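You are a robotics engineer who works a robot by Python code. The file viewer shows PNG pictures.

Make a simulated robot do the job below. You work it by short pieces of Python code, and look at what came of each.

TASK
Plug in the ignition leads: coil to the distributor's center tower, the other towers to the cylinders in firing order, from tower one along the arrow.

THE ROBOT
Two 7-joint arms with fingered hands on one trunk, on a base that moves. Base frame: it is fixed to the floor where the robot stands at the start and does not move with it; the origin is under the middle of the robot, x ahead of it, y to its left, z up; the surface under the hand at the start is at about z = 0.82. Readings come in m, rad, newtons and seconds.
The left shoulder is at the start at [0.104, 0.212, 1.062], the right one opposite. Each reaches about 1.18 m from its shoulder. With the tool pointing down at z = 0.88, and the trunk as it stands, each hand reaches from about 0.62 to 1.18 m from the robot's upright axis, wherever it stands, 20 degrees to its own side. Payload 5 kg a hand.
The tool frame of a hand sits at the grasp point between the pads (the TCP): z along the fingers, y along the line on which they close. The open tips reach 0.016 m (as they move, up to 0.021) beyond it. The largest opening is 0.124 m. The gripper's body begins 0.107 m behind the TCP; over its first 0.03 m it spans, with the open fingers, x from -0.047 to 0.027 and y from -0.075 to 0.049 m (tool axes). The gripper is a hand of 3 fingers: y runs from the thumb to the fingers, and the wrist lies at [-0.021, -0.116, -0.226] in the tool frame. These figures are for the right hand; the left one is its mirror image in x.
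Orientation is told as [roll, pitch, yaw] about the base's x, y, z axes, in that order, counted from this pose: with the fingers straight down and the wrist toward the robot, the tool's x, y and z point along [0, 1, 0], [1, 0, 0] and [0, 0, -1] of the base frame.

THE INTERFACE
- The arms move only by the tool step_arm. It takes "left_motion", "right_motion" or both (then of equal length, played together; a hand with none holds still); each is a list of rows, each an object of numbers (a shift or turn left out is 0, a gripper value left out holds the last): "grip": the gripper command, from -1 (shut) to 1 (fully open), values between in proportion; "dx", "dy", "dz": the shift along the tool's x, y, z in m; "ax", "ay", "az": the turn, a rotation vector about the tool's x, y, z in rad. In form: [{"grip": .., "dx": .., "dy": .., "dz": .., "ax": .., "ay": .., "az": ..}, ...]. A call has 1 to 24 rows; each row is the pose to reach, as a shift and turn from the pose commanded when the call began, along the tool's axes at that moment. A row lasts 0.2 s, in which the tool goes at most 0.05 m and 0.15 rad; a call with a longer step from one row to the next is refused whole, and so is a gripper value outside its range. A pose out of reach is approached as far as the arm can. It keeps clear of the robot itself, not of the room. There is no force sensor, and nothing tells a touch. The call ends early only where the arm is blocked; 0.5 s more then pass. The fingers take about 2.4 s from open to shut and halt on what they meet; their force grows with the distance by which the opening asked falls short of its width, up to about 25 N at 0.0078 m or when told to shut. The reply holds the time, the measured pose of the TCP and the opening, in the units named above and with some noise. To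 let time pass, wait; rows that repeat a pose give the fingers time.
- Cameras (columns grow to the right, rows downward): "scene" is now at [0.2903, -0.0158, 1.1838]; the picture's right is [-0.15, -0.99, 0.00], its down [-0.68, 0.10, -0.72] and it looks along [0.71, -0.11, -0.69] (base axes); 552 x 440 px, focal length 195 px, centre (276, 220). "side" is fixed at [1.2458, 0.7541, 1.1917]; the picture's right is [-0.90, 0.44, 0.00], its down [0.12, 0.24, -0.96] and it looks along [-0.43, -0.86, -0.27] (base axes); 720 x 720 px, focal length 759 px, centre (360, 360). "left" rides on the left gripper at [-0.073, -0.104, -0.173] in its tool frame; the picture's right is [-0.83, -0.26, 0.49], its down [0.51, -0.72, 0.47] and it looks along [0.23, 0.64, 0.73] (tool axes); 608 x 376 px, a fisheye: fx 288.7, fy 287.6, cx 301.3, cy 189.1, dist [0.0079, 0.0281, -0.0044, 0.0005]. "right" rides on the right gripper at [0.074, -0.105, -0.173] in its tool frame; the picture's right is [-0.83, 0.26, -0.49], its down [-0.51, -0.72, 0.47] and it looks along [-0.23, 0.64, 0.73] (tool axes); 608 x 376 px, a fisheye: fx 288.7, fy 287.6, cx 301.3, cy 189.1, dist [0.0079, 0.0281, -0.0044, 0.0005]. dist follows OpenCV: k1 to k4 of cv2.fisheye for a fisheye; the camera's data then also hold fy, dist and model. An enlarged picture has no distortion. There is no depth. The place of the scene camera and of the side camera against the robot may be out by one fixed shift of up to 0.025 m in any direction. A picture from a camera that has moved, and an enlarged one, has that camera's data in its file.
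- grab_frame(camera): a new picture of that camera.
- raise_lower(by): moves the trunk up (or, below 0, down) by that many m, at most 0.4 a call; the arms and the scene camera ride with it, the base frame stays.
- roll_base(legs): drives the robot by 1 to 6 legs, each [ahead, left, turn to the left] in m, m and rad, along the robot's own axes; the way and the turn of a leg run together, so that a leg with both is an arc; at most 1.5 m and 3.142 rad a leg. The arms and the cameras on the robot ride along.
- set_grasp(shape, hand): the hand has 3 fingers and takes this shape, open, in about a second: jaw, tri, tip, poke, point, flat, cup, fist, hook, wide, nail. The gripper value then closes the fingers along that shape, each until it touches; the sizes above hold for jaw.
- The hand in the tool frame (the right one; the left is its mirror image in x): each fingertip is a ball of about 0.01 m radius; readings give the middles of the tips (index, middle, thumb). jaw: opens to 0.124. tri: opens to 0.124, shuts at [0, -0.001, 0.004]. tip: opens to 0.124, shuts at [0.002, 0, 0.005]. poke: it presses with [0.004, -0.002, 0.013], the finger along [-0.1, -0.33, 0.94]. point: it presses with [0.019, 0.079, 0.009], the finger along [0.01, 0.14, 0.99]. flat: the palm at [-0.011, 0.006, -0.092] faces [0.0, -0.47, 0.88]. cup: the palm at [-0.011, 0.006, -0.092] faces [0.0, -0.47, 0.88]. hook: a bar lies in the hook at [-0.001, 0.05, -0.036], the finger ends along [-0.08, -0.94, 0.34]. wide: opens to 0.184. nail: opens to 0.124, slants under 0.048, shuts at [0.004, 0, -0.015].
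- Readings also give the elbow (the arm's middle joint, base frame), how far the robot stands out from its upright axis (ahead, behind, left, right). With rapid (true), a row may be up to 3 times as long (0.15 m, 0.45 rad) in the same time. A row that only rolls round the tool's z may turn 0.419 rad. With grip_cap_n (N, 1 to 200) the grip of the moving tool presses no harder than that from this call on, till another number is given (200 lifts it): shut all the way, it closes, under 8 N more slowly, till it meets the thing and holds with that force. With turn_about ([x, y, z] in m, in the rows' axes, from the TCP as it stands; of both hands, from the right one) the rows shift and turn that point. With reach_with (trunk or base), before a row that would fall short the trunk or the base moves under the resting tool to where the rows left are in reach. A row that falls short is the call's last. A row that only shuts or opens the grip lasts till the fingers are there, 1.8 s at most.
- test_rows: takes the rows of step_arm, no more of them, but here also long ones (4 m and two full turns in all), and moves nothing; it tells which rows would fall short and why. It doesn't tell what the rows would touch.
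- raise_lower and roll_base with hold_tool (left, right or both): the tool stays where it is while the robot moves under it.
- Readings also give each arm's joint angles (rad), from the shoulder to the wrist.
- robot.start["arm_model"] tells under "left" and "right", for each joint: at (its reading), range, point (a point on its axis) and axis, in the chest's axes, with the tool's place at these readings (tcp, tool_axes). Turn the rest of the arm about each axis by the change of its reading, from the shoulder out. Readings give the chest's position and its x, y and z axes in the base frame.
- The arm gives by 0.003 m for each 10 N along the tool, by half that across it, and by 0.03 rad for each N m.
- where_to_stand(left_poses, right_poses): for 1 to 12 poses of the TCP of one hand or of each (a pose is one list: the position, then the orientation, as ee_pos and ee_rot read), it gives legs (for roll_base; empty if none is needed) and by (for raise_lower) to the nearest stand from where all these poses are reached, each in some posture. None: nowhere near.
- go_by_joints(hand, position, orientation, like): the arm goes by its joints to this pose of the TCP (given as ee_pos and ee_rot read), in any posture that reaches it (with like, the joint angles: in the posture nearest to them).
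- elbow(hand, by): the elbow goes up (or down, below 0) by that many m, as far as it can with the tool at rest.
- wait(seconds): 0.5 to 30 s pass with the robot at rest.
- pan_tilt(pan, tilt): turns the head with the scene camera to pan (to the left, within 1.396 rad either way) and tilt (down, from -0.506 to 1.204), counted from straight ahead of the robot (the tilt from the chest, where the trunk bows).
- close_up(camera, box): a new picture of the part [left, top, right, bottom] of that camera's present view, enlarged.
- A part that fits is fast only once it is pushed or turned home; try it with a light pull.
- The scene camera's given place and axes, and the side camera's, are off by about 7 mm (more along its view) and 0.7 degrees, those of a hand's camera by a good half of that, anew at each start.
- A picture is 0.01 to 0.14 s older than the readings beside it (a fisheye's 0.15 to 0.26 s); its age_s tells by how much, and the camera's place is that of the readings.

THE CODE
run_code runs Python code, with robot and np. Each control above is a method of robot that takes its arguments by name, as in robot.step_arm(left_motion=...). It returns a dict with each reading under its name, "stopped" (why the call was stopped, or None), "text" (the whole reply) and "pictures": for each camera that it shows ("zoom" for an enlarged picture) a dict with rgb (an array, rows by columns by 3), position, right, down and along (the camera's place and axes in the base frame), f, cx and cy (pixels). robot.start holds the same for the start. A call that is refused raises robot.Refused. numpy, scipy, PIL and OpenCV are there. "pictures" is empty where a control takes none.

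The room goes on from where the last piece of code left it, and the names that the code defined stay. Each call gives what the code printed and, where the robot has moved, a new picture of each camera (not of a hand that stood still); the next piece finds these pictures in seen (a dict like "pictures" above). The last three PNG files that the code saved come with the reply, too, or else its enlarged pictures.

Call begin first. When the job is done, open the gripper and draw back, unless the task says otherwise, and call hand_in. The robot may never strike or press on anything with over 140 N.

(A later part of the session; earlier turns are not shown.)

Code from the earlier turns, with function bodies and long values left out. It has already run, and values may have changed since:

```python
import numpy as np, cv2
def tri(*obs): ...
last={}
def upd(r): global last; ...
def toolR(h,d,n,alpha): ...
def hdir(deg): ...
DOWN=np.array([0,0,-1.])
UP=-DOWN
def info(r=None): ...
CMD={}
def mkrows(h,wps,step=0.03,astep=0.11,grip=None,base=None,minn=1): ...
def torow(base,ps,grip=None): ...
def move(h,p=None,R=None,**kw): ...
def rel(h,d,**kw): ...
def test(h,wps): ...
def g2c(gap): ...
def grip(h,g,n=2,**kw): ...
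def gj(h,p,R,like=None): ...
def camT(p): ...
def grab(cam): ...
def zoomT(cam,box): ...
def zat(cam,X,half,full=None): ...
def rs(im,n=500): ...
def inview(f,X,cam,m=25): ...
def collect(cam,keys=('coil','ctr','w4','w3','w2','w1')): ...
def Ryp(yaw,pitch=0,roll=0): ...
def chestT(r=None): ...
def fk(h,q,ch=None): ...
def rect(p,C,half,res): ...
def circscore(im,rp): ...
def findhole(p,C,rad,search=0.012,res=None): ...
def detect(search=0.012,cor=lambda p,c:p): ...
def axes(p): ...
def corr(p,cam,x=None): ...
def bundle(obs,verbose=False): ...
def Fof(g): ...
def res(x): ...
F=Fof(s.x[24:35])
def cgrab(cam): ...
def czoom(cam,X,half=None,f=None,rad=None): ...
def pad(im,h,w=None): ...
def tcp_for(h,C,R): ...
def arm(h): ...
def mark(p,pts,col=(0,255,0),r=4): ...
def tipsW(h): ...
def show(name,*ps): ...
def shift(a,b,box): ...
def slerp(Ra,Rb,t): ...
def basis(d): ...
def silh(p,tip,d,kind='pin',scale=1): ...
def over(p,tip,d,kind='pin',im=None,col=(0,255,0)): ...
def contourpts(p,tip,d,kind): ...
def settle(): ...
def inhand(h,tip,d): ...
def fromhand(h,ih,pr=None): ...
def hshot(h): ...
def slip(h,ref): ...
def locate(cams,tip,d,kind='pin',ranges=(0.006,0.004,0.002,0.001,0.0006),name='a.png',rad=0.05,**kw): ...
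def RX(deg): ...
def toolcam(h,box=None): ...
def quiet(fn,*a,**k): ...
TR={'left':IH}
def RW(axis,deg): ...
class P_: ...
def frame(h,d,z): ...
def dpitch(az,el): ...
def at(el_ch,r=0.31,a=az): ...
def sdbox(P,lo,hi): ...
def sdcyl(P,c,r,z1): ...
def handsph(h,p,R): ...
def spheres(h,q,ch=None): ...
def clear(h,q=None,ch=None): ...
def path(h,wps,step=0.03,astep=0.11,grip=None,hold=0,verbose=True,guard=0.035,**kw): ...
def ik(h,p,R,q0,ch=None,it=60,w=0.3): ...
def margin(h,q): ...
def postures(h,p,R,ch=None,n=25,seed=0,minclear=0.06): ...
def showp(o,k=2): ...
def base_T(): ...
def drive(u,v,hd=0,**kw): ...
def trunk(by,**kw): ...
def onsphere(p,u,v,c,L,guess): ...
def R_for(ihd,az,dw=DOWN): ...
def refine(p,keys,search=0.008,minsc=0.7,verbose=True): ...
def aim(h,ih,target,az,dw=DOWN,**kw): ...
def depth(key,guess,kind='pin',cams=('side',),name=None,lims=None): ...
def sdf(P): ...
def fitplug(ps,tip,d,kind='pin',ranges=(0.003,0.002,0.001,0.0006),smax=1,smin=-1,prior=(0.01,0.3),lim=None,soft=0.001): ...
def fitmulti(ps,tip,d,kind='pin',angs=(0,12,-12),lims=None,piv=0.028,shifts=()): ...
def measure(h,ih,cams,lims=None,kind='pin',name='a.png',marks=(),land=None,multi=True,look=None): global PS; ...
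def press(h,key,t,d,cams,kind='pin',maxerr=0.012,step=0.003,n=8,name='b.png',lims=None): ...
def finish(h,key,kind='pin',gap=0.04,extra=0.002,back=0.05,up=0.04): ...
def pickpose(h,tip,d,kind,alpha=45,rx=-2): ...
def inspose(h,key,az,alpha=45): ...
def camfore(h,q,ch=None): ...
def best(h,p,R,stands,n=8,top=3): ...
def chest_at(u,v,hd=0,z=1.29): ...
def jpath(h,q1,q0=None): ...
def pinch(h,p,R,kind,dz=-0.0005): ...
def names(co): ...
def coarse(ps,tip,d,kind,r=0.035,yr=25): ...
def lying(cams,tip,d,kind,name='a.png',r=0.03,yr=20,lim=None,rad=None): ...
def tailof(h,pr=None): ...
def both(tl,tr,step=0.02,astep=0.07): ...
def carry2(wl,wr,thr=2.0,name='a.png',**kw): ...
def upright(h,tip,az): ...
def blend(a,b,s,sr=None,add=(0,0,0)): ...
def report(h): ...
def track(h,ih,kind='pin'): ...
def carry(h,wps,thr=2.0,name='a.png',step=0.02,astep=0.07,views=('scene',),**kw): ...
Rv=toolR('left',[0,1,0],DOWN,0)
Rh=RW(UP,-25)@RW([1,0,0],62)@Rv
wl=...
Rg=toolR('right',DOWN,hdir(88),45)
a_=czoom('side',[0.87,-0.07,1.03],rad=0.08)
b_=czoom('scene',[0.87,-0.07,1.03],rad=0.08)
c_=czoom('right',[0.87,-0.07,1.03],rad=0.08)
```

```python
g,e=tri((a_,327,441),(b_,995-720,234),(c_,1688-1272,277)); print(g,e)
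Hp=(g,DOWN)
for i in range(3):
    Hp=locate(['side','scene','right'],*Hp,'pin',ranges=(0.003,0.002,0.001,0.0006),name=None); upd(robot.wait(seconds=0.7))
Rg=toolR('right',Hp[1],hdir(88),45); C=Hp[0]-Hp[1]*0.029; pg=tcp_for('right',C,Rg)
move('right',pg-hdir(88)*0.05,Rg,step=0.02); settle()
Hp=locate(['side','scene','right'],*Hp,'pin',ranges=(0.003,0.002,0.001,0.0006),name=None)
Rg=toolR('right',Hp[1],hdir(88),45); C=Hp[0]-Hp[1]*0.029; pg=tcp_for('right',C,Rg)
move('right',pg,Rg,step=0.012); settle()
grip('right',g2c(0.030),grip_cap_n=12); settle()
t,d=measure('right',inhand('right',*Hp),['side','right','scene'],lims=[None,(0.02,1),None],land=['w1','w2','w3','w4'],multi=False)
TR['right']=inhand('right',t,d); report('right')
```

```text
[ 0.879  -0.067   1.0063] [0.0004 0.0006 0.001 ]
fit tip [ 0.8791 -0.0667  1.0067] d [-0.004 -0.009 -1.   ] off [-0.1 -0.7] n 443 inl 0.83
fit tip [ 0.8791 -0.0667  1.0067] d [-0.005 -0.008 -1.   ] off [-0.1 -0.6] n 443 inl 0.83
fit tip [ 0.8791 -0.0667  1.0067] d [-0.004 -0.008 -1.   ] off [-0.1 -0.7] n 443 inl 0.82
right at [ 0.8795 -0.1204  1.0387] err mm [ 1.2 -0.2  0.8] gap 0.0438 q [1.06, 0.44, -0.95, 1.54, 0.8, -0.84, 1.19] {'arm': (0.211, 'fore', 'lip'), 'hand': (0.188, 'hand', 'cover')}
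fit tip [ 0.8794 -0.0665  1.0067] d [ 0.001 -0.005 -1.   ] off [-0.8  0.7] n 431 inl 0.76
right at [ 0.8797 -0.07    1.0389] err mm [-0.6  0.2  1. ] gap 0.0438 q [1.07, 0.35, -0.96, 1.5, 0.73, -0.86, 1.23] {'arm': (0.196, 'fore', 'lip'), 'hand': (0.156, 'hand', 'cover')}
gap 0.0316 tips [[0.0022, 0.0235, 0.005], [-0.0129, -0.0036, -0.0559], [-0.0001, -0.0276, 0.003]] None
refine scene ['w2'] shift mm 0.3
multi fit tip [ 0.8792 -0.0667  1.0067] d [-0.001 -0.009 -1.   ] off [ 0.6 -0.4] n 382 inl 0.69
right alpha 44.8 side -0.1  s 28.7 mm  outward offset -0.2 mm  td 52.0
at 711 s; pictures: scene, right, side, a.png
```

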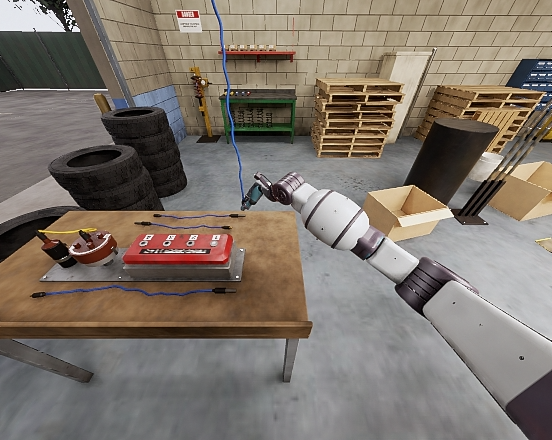

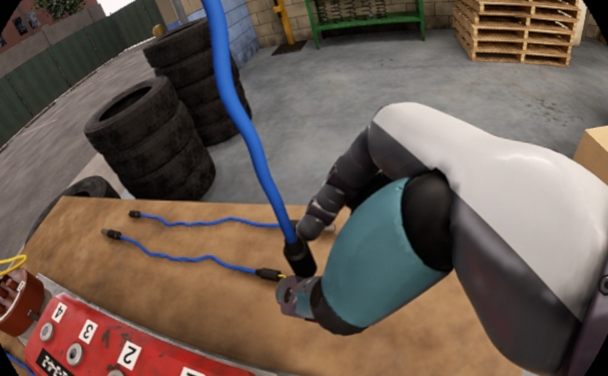

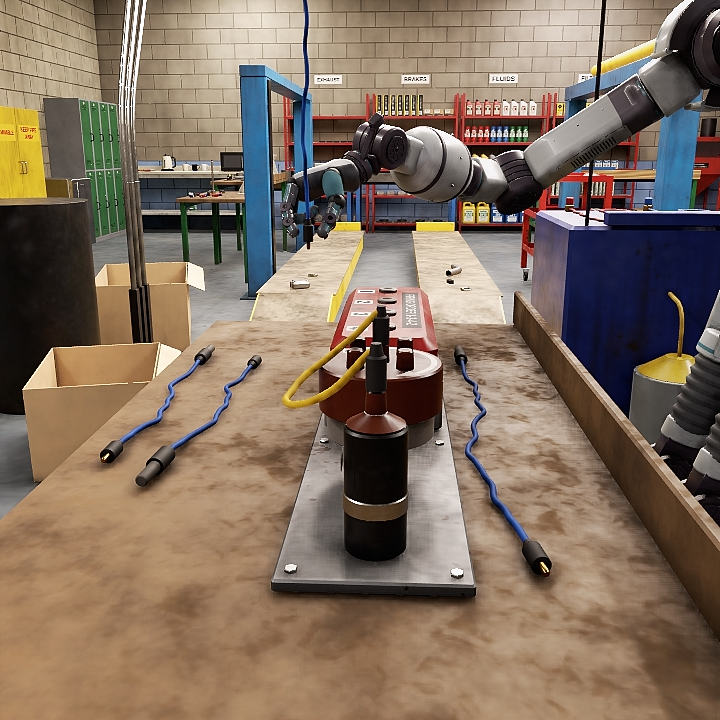

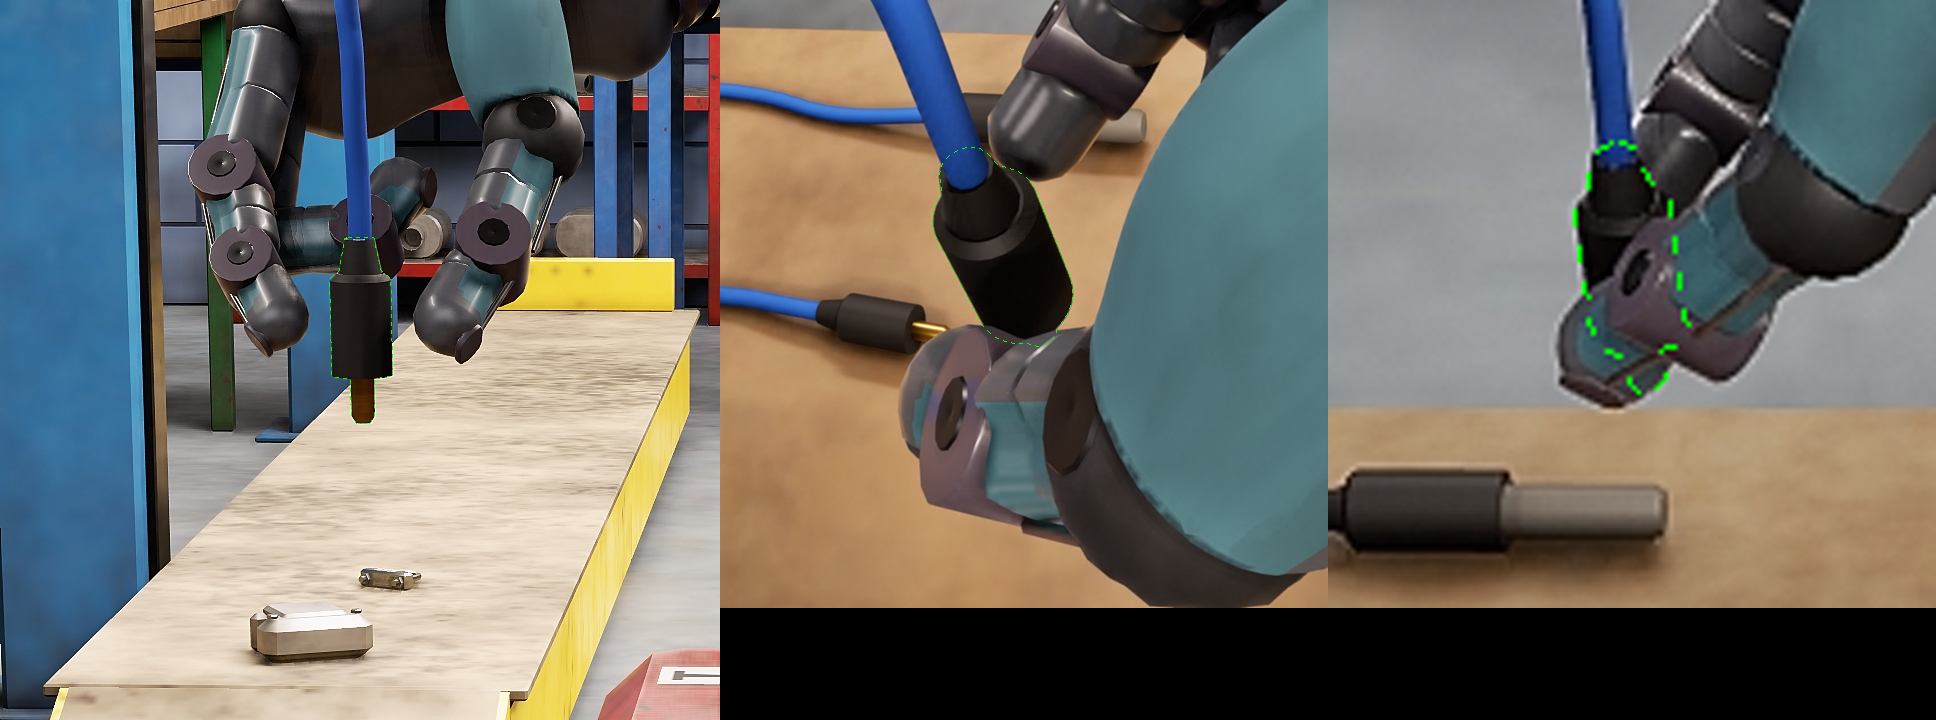

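```python
rel('right',hdir(88)*0.0006,verbose=False); settle()
grip('right',-1,n=3,grip_cap_n=16); settle()
rel('left',[-0.005,-0.01,-0.012],step=0.006); settle()
t,d=measure('right',TR['right'],['side','right','scene'],lims=[None,(0.03,1),(0.044,1)],land=['w1','w2','w3','w4'],multi=False)
TR['right']=inhand('right',t,d); report('right')
```

```text
gap 0.0147 tips [[0.003, 0.0149, 0.0048], [-0.0128, -0.0041, -0.0658], [0.0003, -0.0169, 0.0028]] None
left at [ 0.8959 -0.04    1.6891] err mm [ 0.9 -0.   1.1] gap 0.0125 q [2.26, 0.38, -1.41, 1.26, 0.79, -1.62, -0.17] {'arm': (0.516, 'upper', 'lip'), 'hand': (0.737, 'cam', 'cover')}
refine scene ['w2'] shift mm 0.4
multi fit tip [ 0.8806 -0.0661  1.007 ] d [ 0.02   0.025 -0.999] off [-0.4 -0.7] n 239 inl 0.82
right alpha 46.8 side 1.0  s 29.3 mm  outward offset -1.1 mm  td 32.0
at 715 s; pictures: scene, right, left, side, a.png
```

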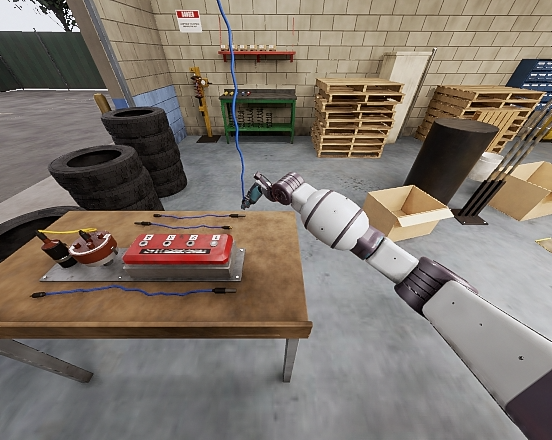

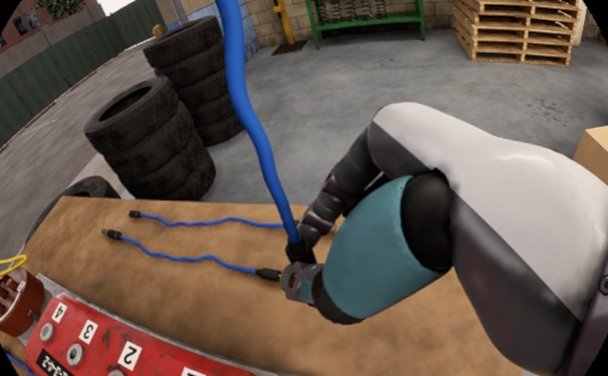

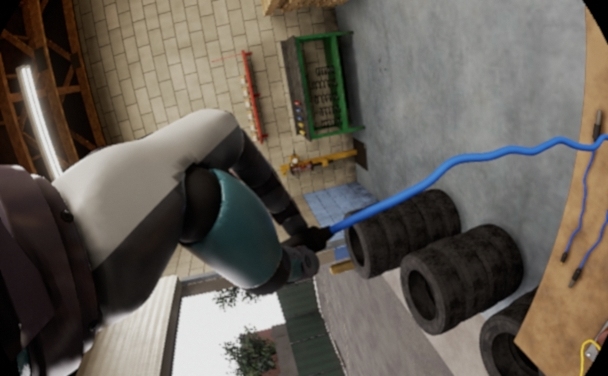

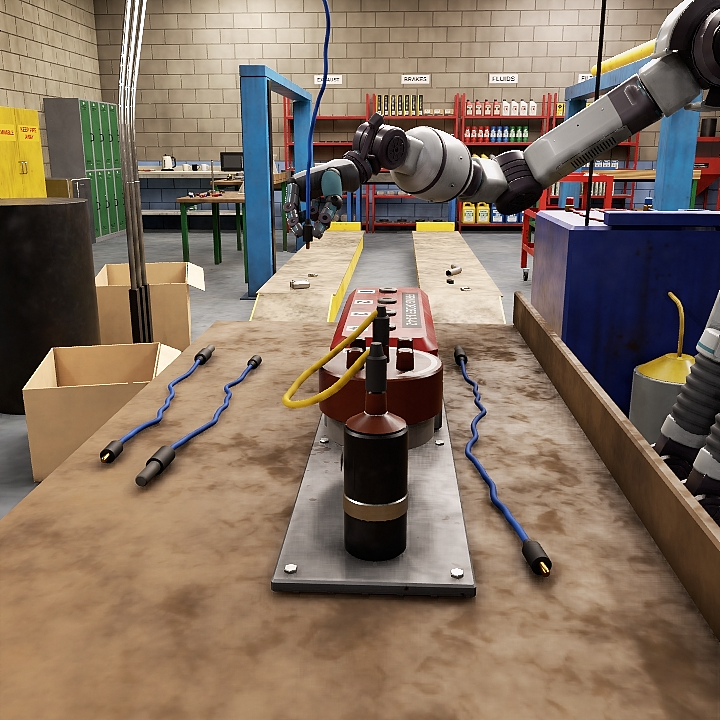

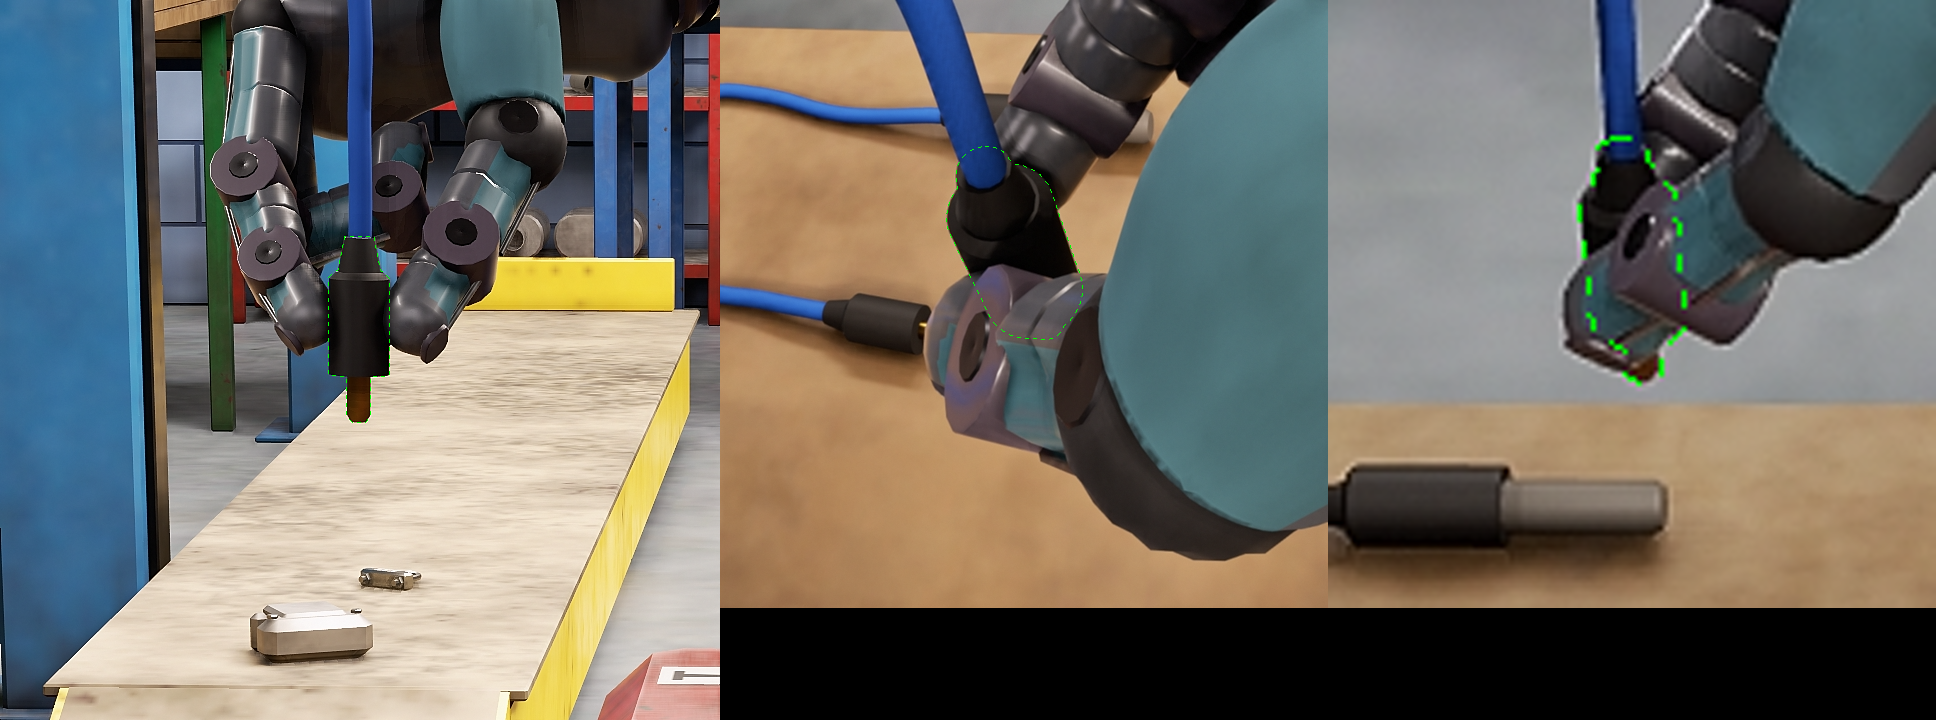

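```python
dL=CMD['left'][0]-CMD['right'][0]; print(dL)
pR,RR=upright('right',F['t1']+[0,0,0.012],90)
for st in [(-0.08,0.50),(-0.08,0.58),(-0.02,0.55)]:
    ch=chest_at(*st,0,1.372); print(st)
    q,e=ik('right',pR,RR,last['right_joint angles'],ch); print(' R',q.round(2),round(e,4),clear('right',q,ch))
    for yaw in(0,-20,-40):
        q,e=ik('left',pR+dL,RW(UP,yaw)@CMD['left'][1],last['left_joint angles'],ch); print(' L',yaw,q.round(2),round(e,4))
```

```text
[0.0147 0.0296 0.6501]
(-0.08, 0.5)
 R [ 1.08  0.56 -0.94  1.47  1.05 -0.79  0.95] 0.0 {'arm': (0.167, 'fore', 'cover'), 'hand': (0.069, 'hand', 'dist')}
 L 0 [ 2.25  0.07 -1.44  0.98  0.76 -1.62 -0.12] 0.0
 L -20 [ 2.21  0.24 -1.34  1.21  0.87 -1.42 -0.27] 0.0
 L -40 [ 2.15  0.37 -1.25  1.31  1.06 -1.21 -0.52] 0.0
(-0.08, 0.58)
 R [ 1.07  0.67 -0.91  1.46  1.2  -0.77  0.82] 0.0 {'arm': (0.173, 'fore', 'cover'), 'hand': (0.069, 'hand', 'dist')}
 L 0 [ 2.27 -0.11 -1.44  0.77  0.76 -1.59 -0.13] 0.0
 L -20 [ 2.23  0.09 -1.35  1.08  0.85 -1.43 -0.24] 0.0
 L -40 [ 2.17  0.23 -1.26  1.22  1.02 -1.22 -0.47] 0.0
(-0.02, 0.55)
 R [ 0.99  0.71 -0.9   1.66  1.05 -0.79  1.  ] 0.0 {'arm': (0.166, 'fore', 'cover'), 'hand': (0.069, 'hand', 'dist')}
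 L 0 [ 2.28  0.05 -1.42  1.1   0.79 -1.74 -0.03] 0.0
 L -20 [ 2.24  0.21 -1.33  1.32  0.87 -1.54 -0.16] 0.0
 L -40 [ 2.17  0.34 -1.24  1.44  1.03 -1.31 -0.39] 0.0
at 715 s; pictures: none, as the robot has not moved
```

```python
def shift2(d,yawL=0,**kw): return carry2([(CMD['left'][0]+np.array(d),RW(UP,yawL)@CMD['left'][1])],[(CMD['right'][0]+np.array(d),CMD['right'][1])],**kw)
ok=shift2([0,0,0.03],thr=3)
if ok:
    drive(0.02,0.15); settle()
    ok=shift2([0,-0.25,0],yawL=-20,thr=3,step=0.015)
if ok:
    drive(-0.06,0.56); upd(robot.pan_tilt(pan=-0.1,tilt=0.6)); settle(); info()
    t,d=measure('right',TR['right'],['side','right','scene'],lims=[None,(0.03,1),None],marks=['t1','t2','t3'],name='b.png')
    TR['right']=inhand('right',t,d); report('right')
```

```text
sep 0.598 | l [ 0.895 -0.04   1.718] tail [-0.1 -0. ] td 0.0328 clr [0.519, 0.765] | r [ 0.88  -0.07   1.068] tail [ 0.1 -0. ] td 0.0320 clr [0.213, 0.179]
base (array([0.022 , 0.1473]), 0.01100000000000001) None
sep 0.599 | l [0.846 0.07  1.718] tail [ 0.2 -0. ] td 0.0328 clr [0.541, 0.756] | r [0.832 0.04  1.068] tail [0.4 0. ] td 0.0326 clr [0.191, 0.149]
base (array([-0.0601,  0.5547]), 0.013000000000000012) None
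left p [0.7652 0.4812 1.7201] z [ 0.617  0.632 -0.469] x [0.331 0.332 0.883] gap 0.0125 tip elbow [0.356 0.758 1.622] 
   q [2.271, 0.04, -1.306, 1.021, 0.864, -1.468, -0.284] tips [[-0.0014, 0.0159, 0.0045], [0.0117, -0.0025, -0.0713], [-0.0003, -0.0168, 0.0026]]
right p [0.7492 0.4511 1.0687] z [ 0.019  0.7   -0.714] x [0.019 0.713 0.7  ] gap 0.0142 tip elbow [0.257 0.044 1.15 ] 
   q [1.03, 0.74, -0.848, 1.599, 1.164, -0.801, 0.908] tips [[0.003, 0.0149, 0.0048], [-0.013, -0.0033, -0.0707], [0.0013, -0.0166, 0.0031]]
base [-0.0602  0.5547] 0.013 chest [-0.0681  0.5558  1.3746] trunk [-0.553, 0.011] stopped None t 735.4
refine scene ['t1', 't4'] shift mm 0.7
multi fit tip [0.749  0.4561 1.0375] d [ 0.015  0.043 -0.999] off [ 0.2 -0.6] n 352 inl 0.7
Traceback (most recent call last):
  File "code124", line 8, in <module>
    t,d=measure('right',TR['right'],['side','right','scene'],lims=[None,(0.03,1),None],marks=['t1','t2','t3'],name='b.png')
        ~~~~~~~^^^^^^^^^^^^^^^^^^^^^^^^^^^^^^^^^^^^^^^^^^^^^^^^^^^^^^^^^^^^^^^^^^^^^^^^^^^^^^^^^^^^^^^^^^^^^^^^^^^^^^^^^^^^
  File "code76", line 17, in measure
    im=over(p,t,d,kind,im=mark(p,marks,(255,0,0),2))
                          ~~~~^^^^^^^^^^^^^^^^^^^^^
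  File "code24", line 6, in mark
    uv=proj(p,X)-0.5
       ~~~~^^^^^
  File "code3", line 12, in proj
    d=np.array(X,float)-p['position']
      ~~~~~~~~^^^^^^^^^
ValueError: could not convert string to float: 't1'
at 735 s; pictures: scene, right, left, side, a.png
```

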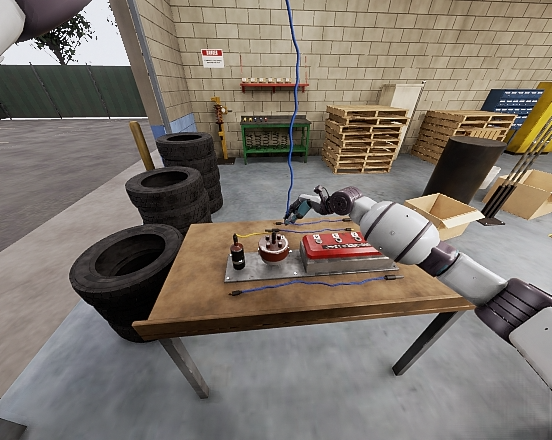

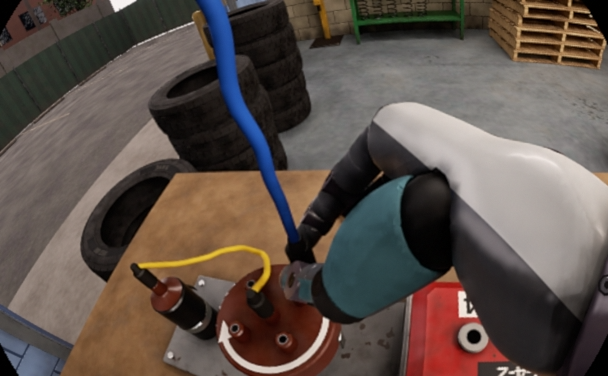

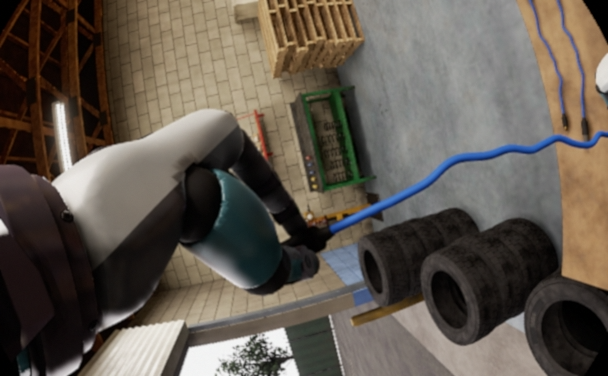

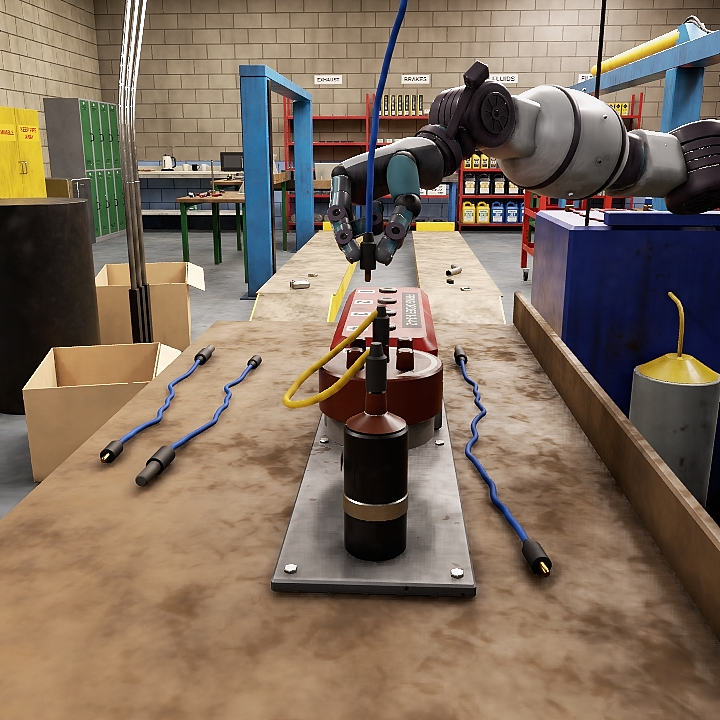

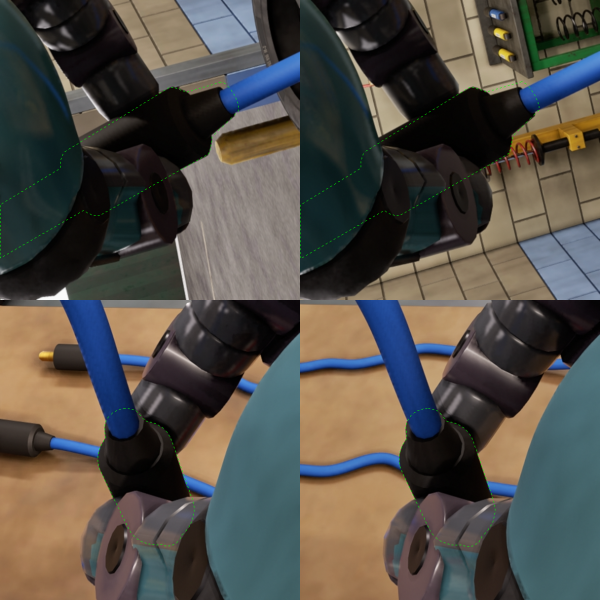

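```python
t,d=measure('right',TR['right'],['side','right','scene'],lims=[None,(0.03,1),None],name=None,multi=False)
TR['right']=inhand('right',t,d); report('right')
def aim2(h,target,az,follow=True,step=0.008):
    o='left' if h=='right' else 'right'; e=upright(h,target,az); dlt=tailof(h,e)-tailof(h)
    f=(CMD[o][0]+dlt,CMD[o][1]) if follow and np.linalg.norm(dlt)>0.004 else None
    ok=both(*((e,f) if h=='left' else (f,e)),step=step,astep=0.05) if f else move(h,*e,step=step,astep=0.05,verbose=False)
    settle(); return ok
aim2('right',F['t1']+[0,0,0.04],90); aim2('right',F['t1']+[0,0,0.012],90)
t,d=measure('right',TR['right'],['side','right','scene'],lims=[None,(0.03,1),None],marks=[F['t1'],F['t2'],F['t3']],multi=False)
TR['right']=inhand('right',t,d); report('right'); print('tip-hole mm',((t-F['t1'])*1000).round(1),d)
```

```text
refine scene ['t1', 't4'] shift mm 0.7
multi fit tip [0.749  0.456  1.0375] d [ 0.015  0.039 -0.999] off [ 0.2 -0.6] n 346 inl 0.7
right alpha 47.8 side 0.8  s 29.9 mm  outward offset -1.9 mm  td 31.6
refine scene ['t1', 't2', 't4'] shift mm 0.8
multi fit tip [0.7592 0.4841 0.9926] d [ 0.002 -0.006 -1.   ] off [ 0.3 -0.5] n 332 inl 0.71
right alpha 47.5 side 1.0  s 31.0 mm  outward offset -1.4 mm  td 31.6
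tip-hole mm [ 1.3  0.3 10.9] [ 0.0024 -0.0055 -1.    ]
at 741 s; pictures: scene, right, left, side, a.png
```

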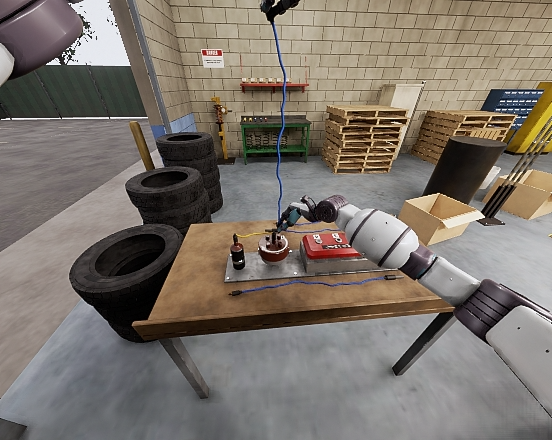

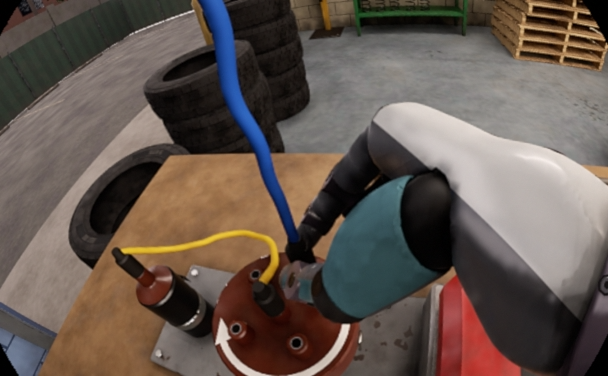

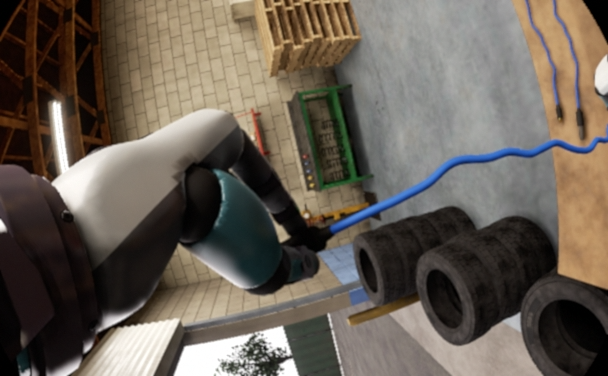

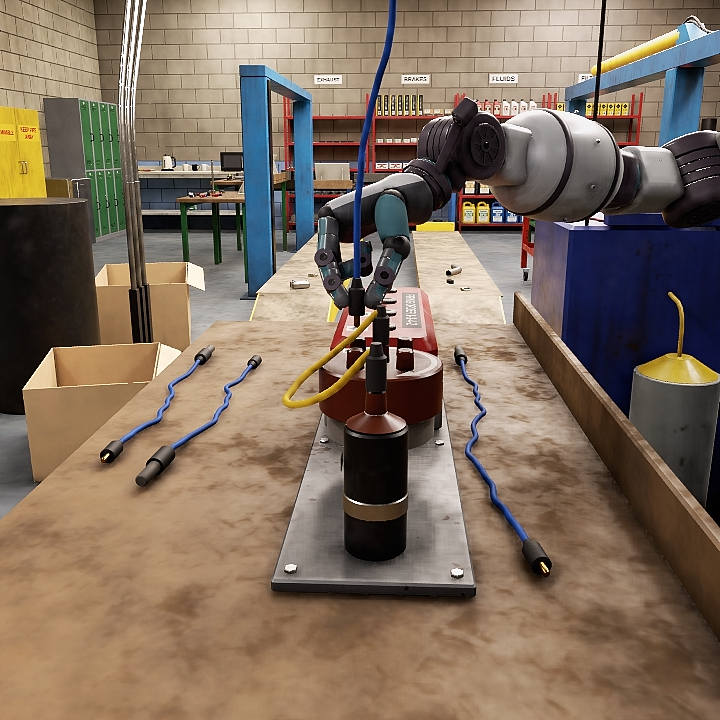

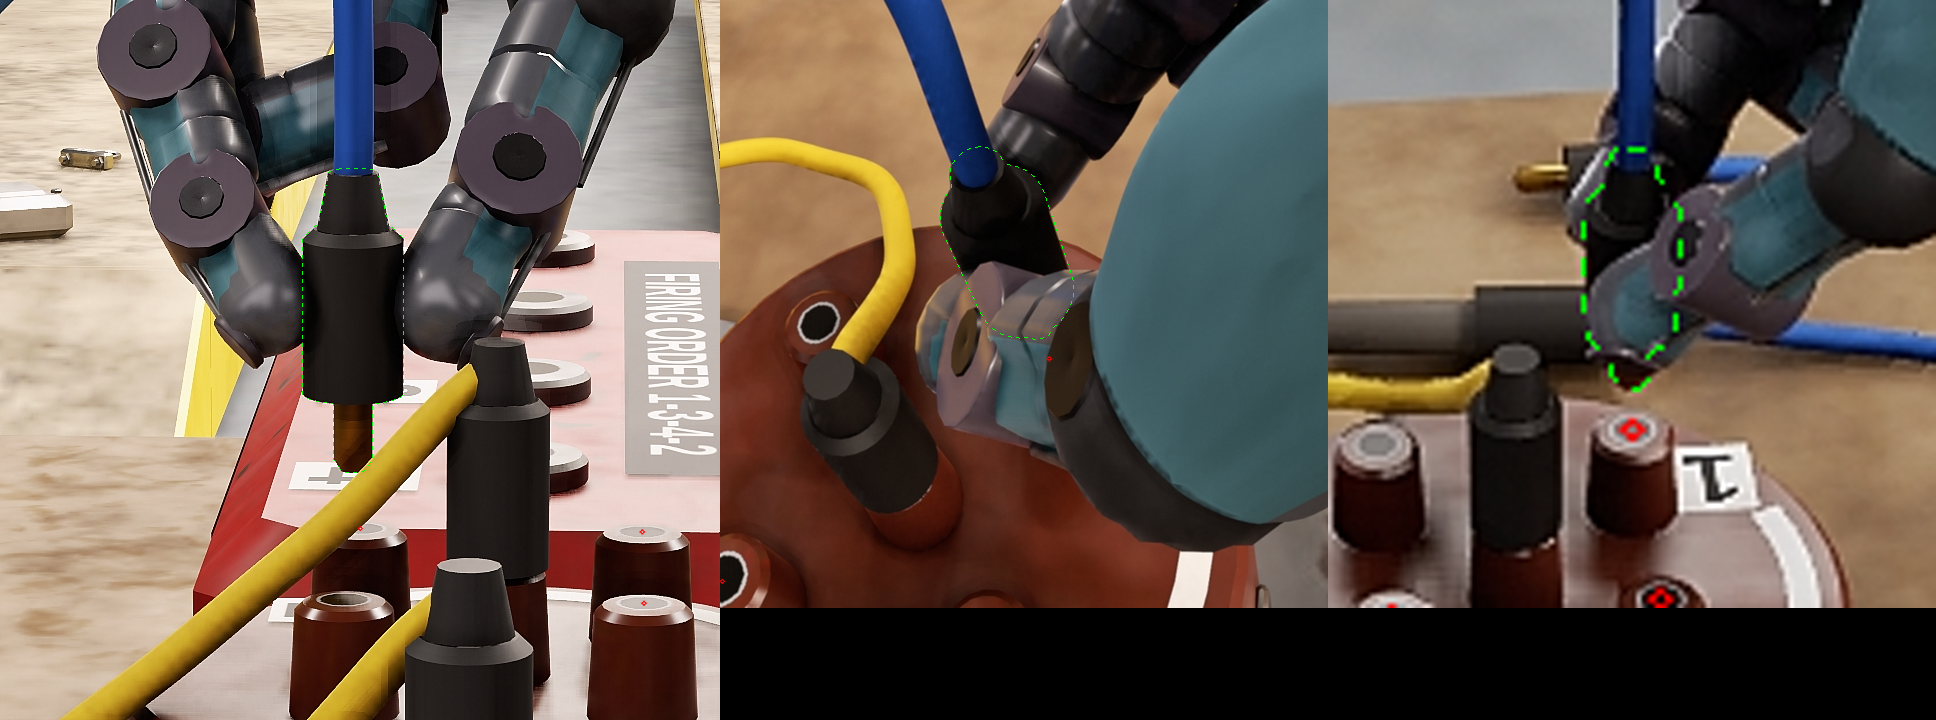

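```python
aim2('right',F['t1']+[0,0,0.002],90)
t,d=measure('right',TR['right'],['side','right','scene'],lims=[None,(0.03,1),None],marks=[F['t1']],multi=False,name='c.png')
TR['right']=inhand('right',t,d); e=t-F['t1']; print('tip-hole mm',(e*1000).round(1),d)
if np.hypot(*e[:2])>0.0005: rel('right',[-e[0],-e[1],0],verbose=False); settle(); t=t-[e[0],e[1],0]
if np.hypot(*e[:2])<0.002:
    rel('left',[0,0,-0.016],step=0.008,verbose=False)
    t,d=press('right','t1',t,d,['side','scene'],lims=[(0.014,1),(0.03,1)])
```

```text
refine scene ['t2', 't4'] shift mm 0.7
multi fit tip [0.758  0.4831 0.9837] d [-0.002 -0.007 -1.   ] off [-0.2 -1. ] n 316 inl 0.7
tip-hole mm [ 0.1 -0.6  2.1] [-0.0021 -0.0072 -1.    ]
tip mm [ 0.7 -0.  -1.2] d [ 0.02 -0.01] score 131 err [ 0.9  0.5 -1.6] tips [[3, 15, 5], [0, -17, 3]]
tip mm [-0.  -0.7 -3.5] d [ 0.01 -0.03] score 112 err [ 1.1 -1.5 -0.1] tips [[3, 15, 5], [1, -17, 4]]
tip mm [ 0.2 -1.9 -4.9] d [ 0.01 -0.06] score 124 err [ 1.5 -1.   1.8] tips [[3, 15, 5], [1, -17, 4]]
tip mm [ 0.1 -2.1 -7.8] d [ 0.01 -0.08] score 123 err [ 1.6 -0.6  0.5] tips [[3, 15, 5], [1, -17, 4]]
tip mm [ 0.2 -1.9 -8.7] d [ 0.01 -0.06] score 114 err [ 0.5 -1.1  2.6] tips [[3, 15, 5], [1, -17, 4]]
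tip mm [ 0.2 -2.1 -9.7] d [ 0.01 -0.06] score 119 err [ 2.  -0.7  4.7] tips [[3, 15, 5], [1, -17, 4]]
tip mm [  0.2  -1.7 -13.4] d [ 0.01 -0.05] score 117 err [ 0.9 -0.5  3. ] tips [[3, 15, 5], [1, -17, 4]]
at 753 s; pictures: scene, right, left, side, c.png, b.png, a.png
```

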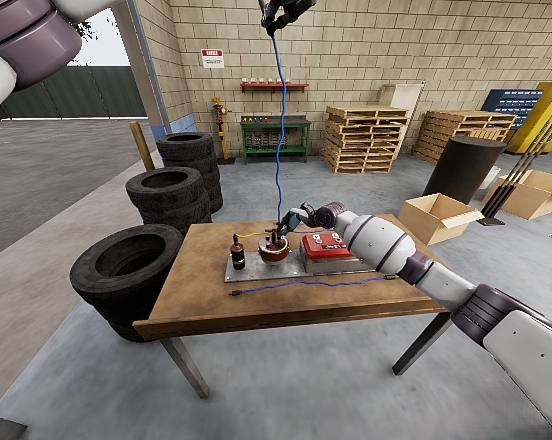

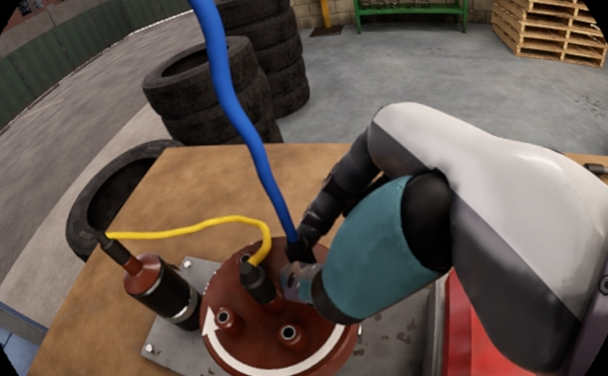

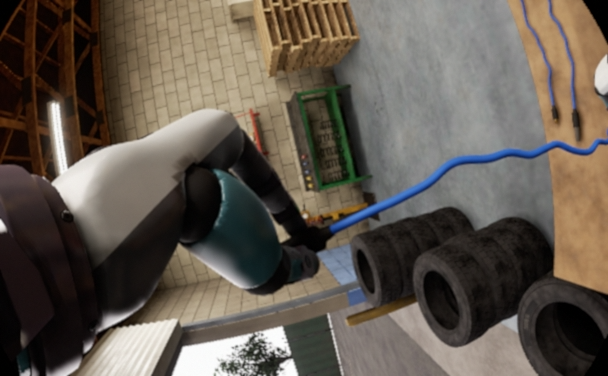

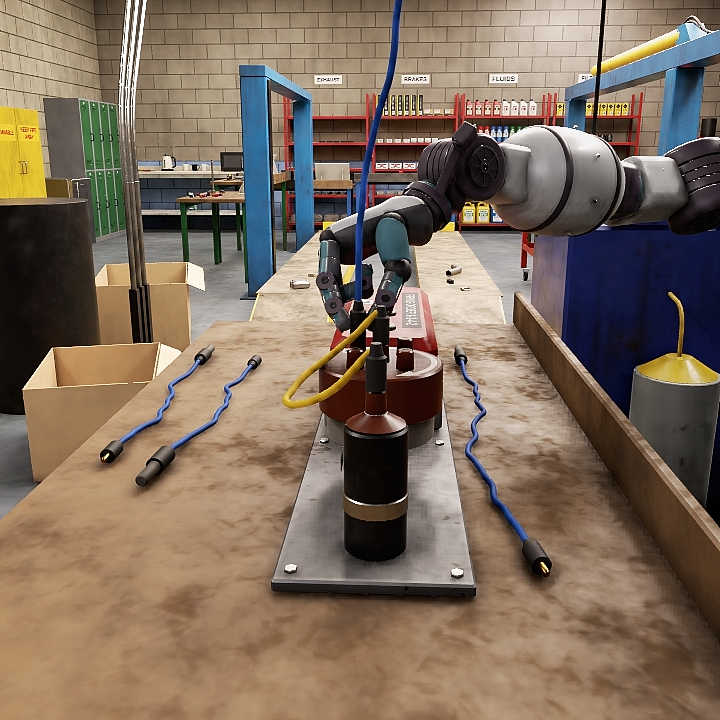

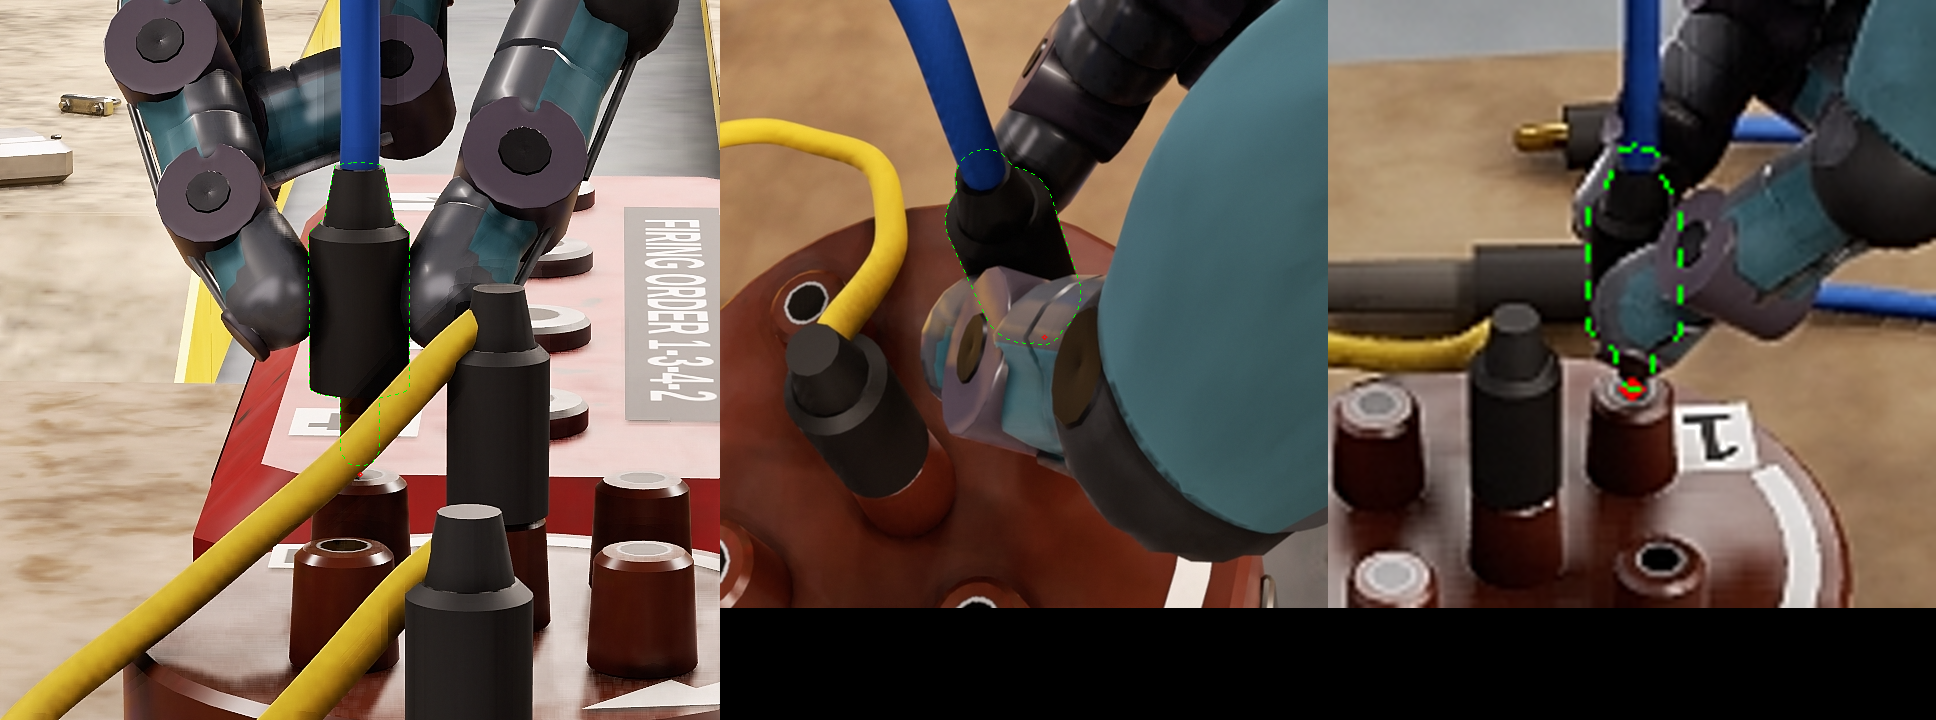

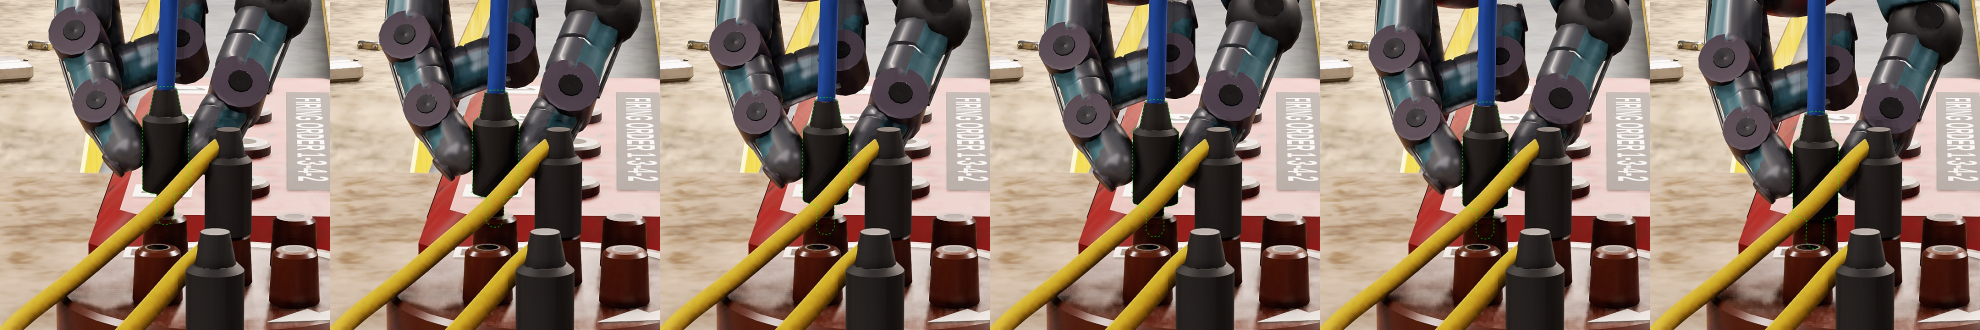

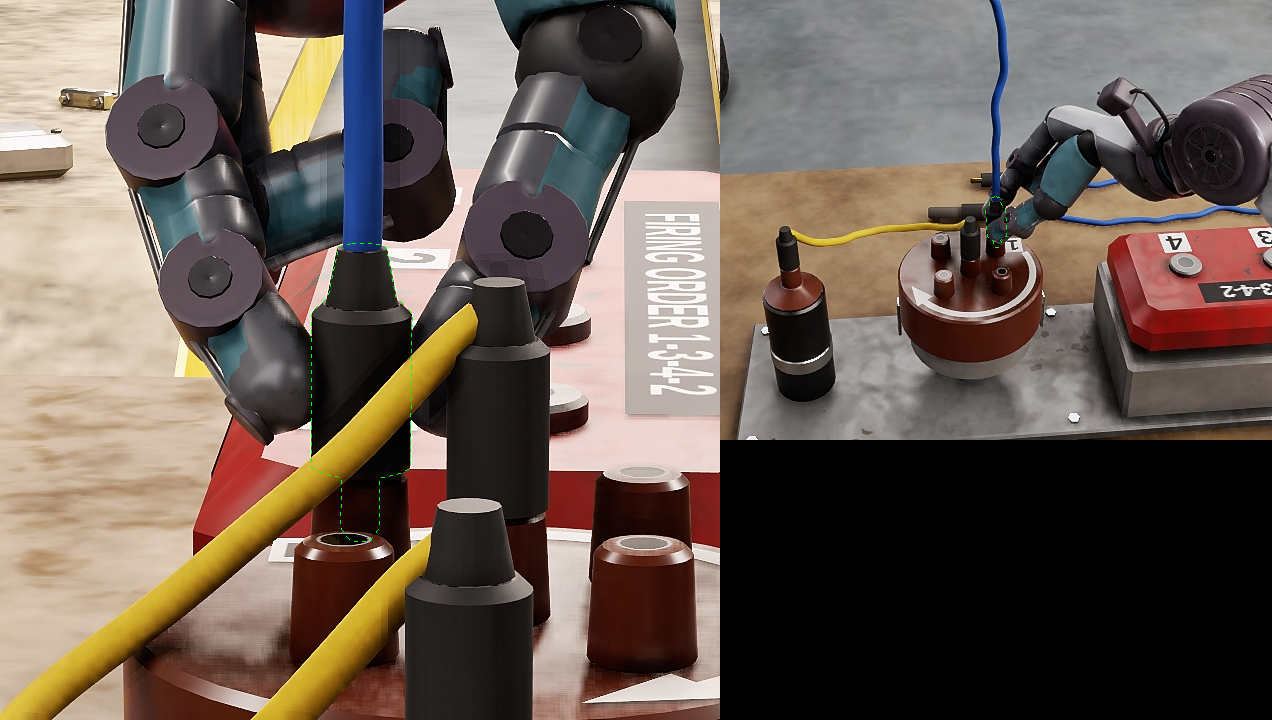

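```python
finish('right','t1',gap=0.034,extra=0.0015)
dep,im=depth('t1',0.014); print('depth',dep)
show('a.png',im,czoom('right',F['t1']+[0,0,0.02],rad=0.05),czoom('scene',F['t1']+[0,0,0.3],rad=0.42)); info()
```

```text
pressed, pulled (depth, arm give): [(np.float64(13.9), np.float64(4.1)), (np.float64(13.9), np.float64(-0.8))]
gap 0.034 tips [[0.0014, 0.0267, 0.0049], [-0.012, -0.0046, -0.0572], [-0.0005, -0.0285, 0.0034]] None
right at [0.7564 0.4096 1.1073] err mm [-0.8 -1.9 -0.8] gap 0.034 q [1.09, 0.78, -0.83, 1.57, 1.25, -0.89, 0.84] {'arm': (0.239, 'fore', 'cover'), 'hand': (0.167, 'hand', 'p_ctr')}
depth 0.01390635885557523
left p [0.7738 0.5109 1.6504] z [ 0.618  0.633 -0.466] x [0.329 0.33  0.885] gap 0.0125 tip elbow [0.377 0.81  1.584] 
   q [2.18, 0.15, -1.328, 1.22, 0.815, -1.473, -0.197] tips [[-0.0014, 0.0159, 0.0045], [0.0117, -0.0025, -0.0713], [-0.0003, -0.0168, 0.0026]]
right p [0.7562 0.4098 1.107 ] z [ 0.     0.674 -0.739] x [0.028 0.739 0.673] gap 0.034 tip elbow [0.264 0.032 1.174] 
   q [1.094, 0.778, -0.831, 1.573, 1.255, -0.888, 0.838] tips [[0.0014, 0.0267, 0.0049], [-0.012, -0.0046, -0.0572], [-0.0005, -0.0285, 0.0034]]
base [-0.0602  0.5547] 0.013 chest [-0.0676  0.5558  1.3741] trunk [-0.553, 0.011] stopped None t 761.1
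at 761 s; pictures: scene, right, side, a.png
```

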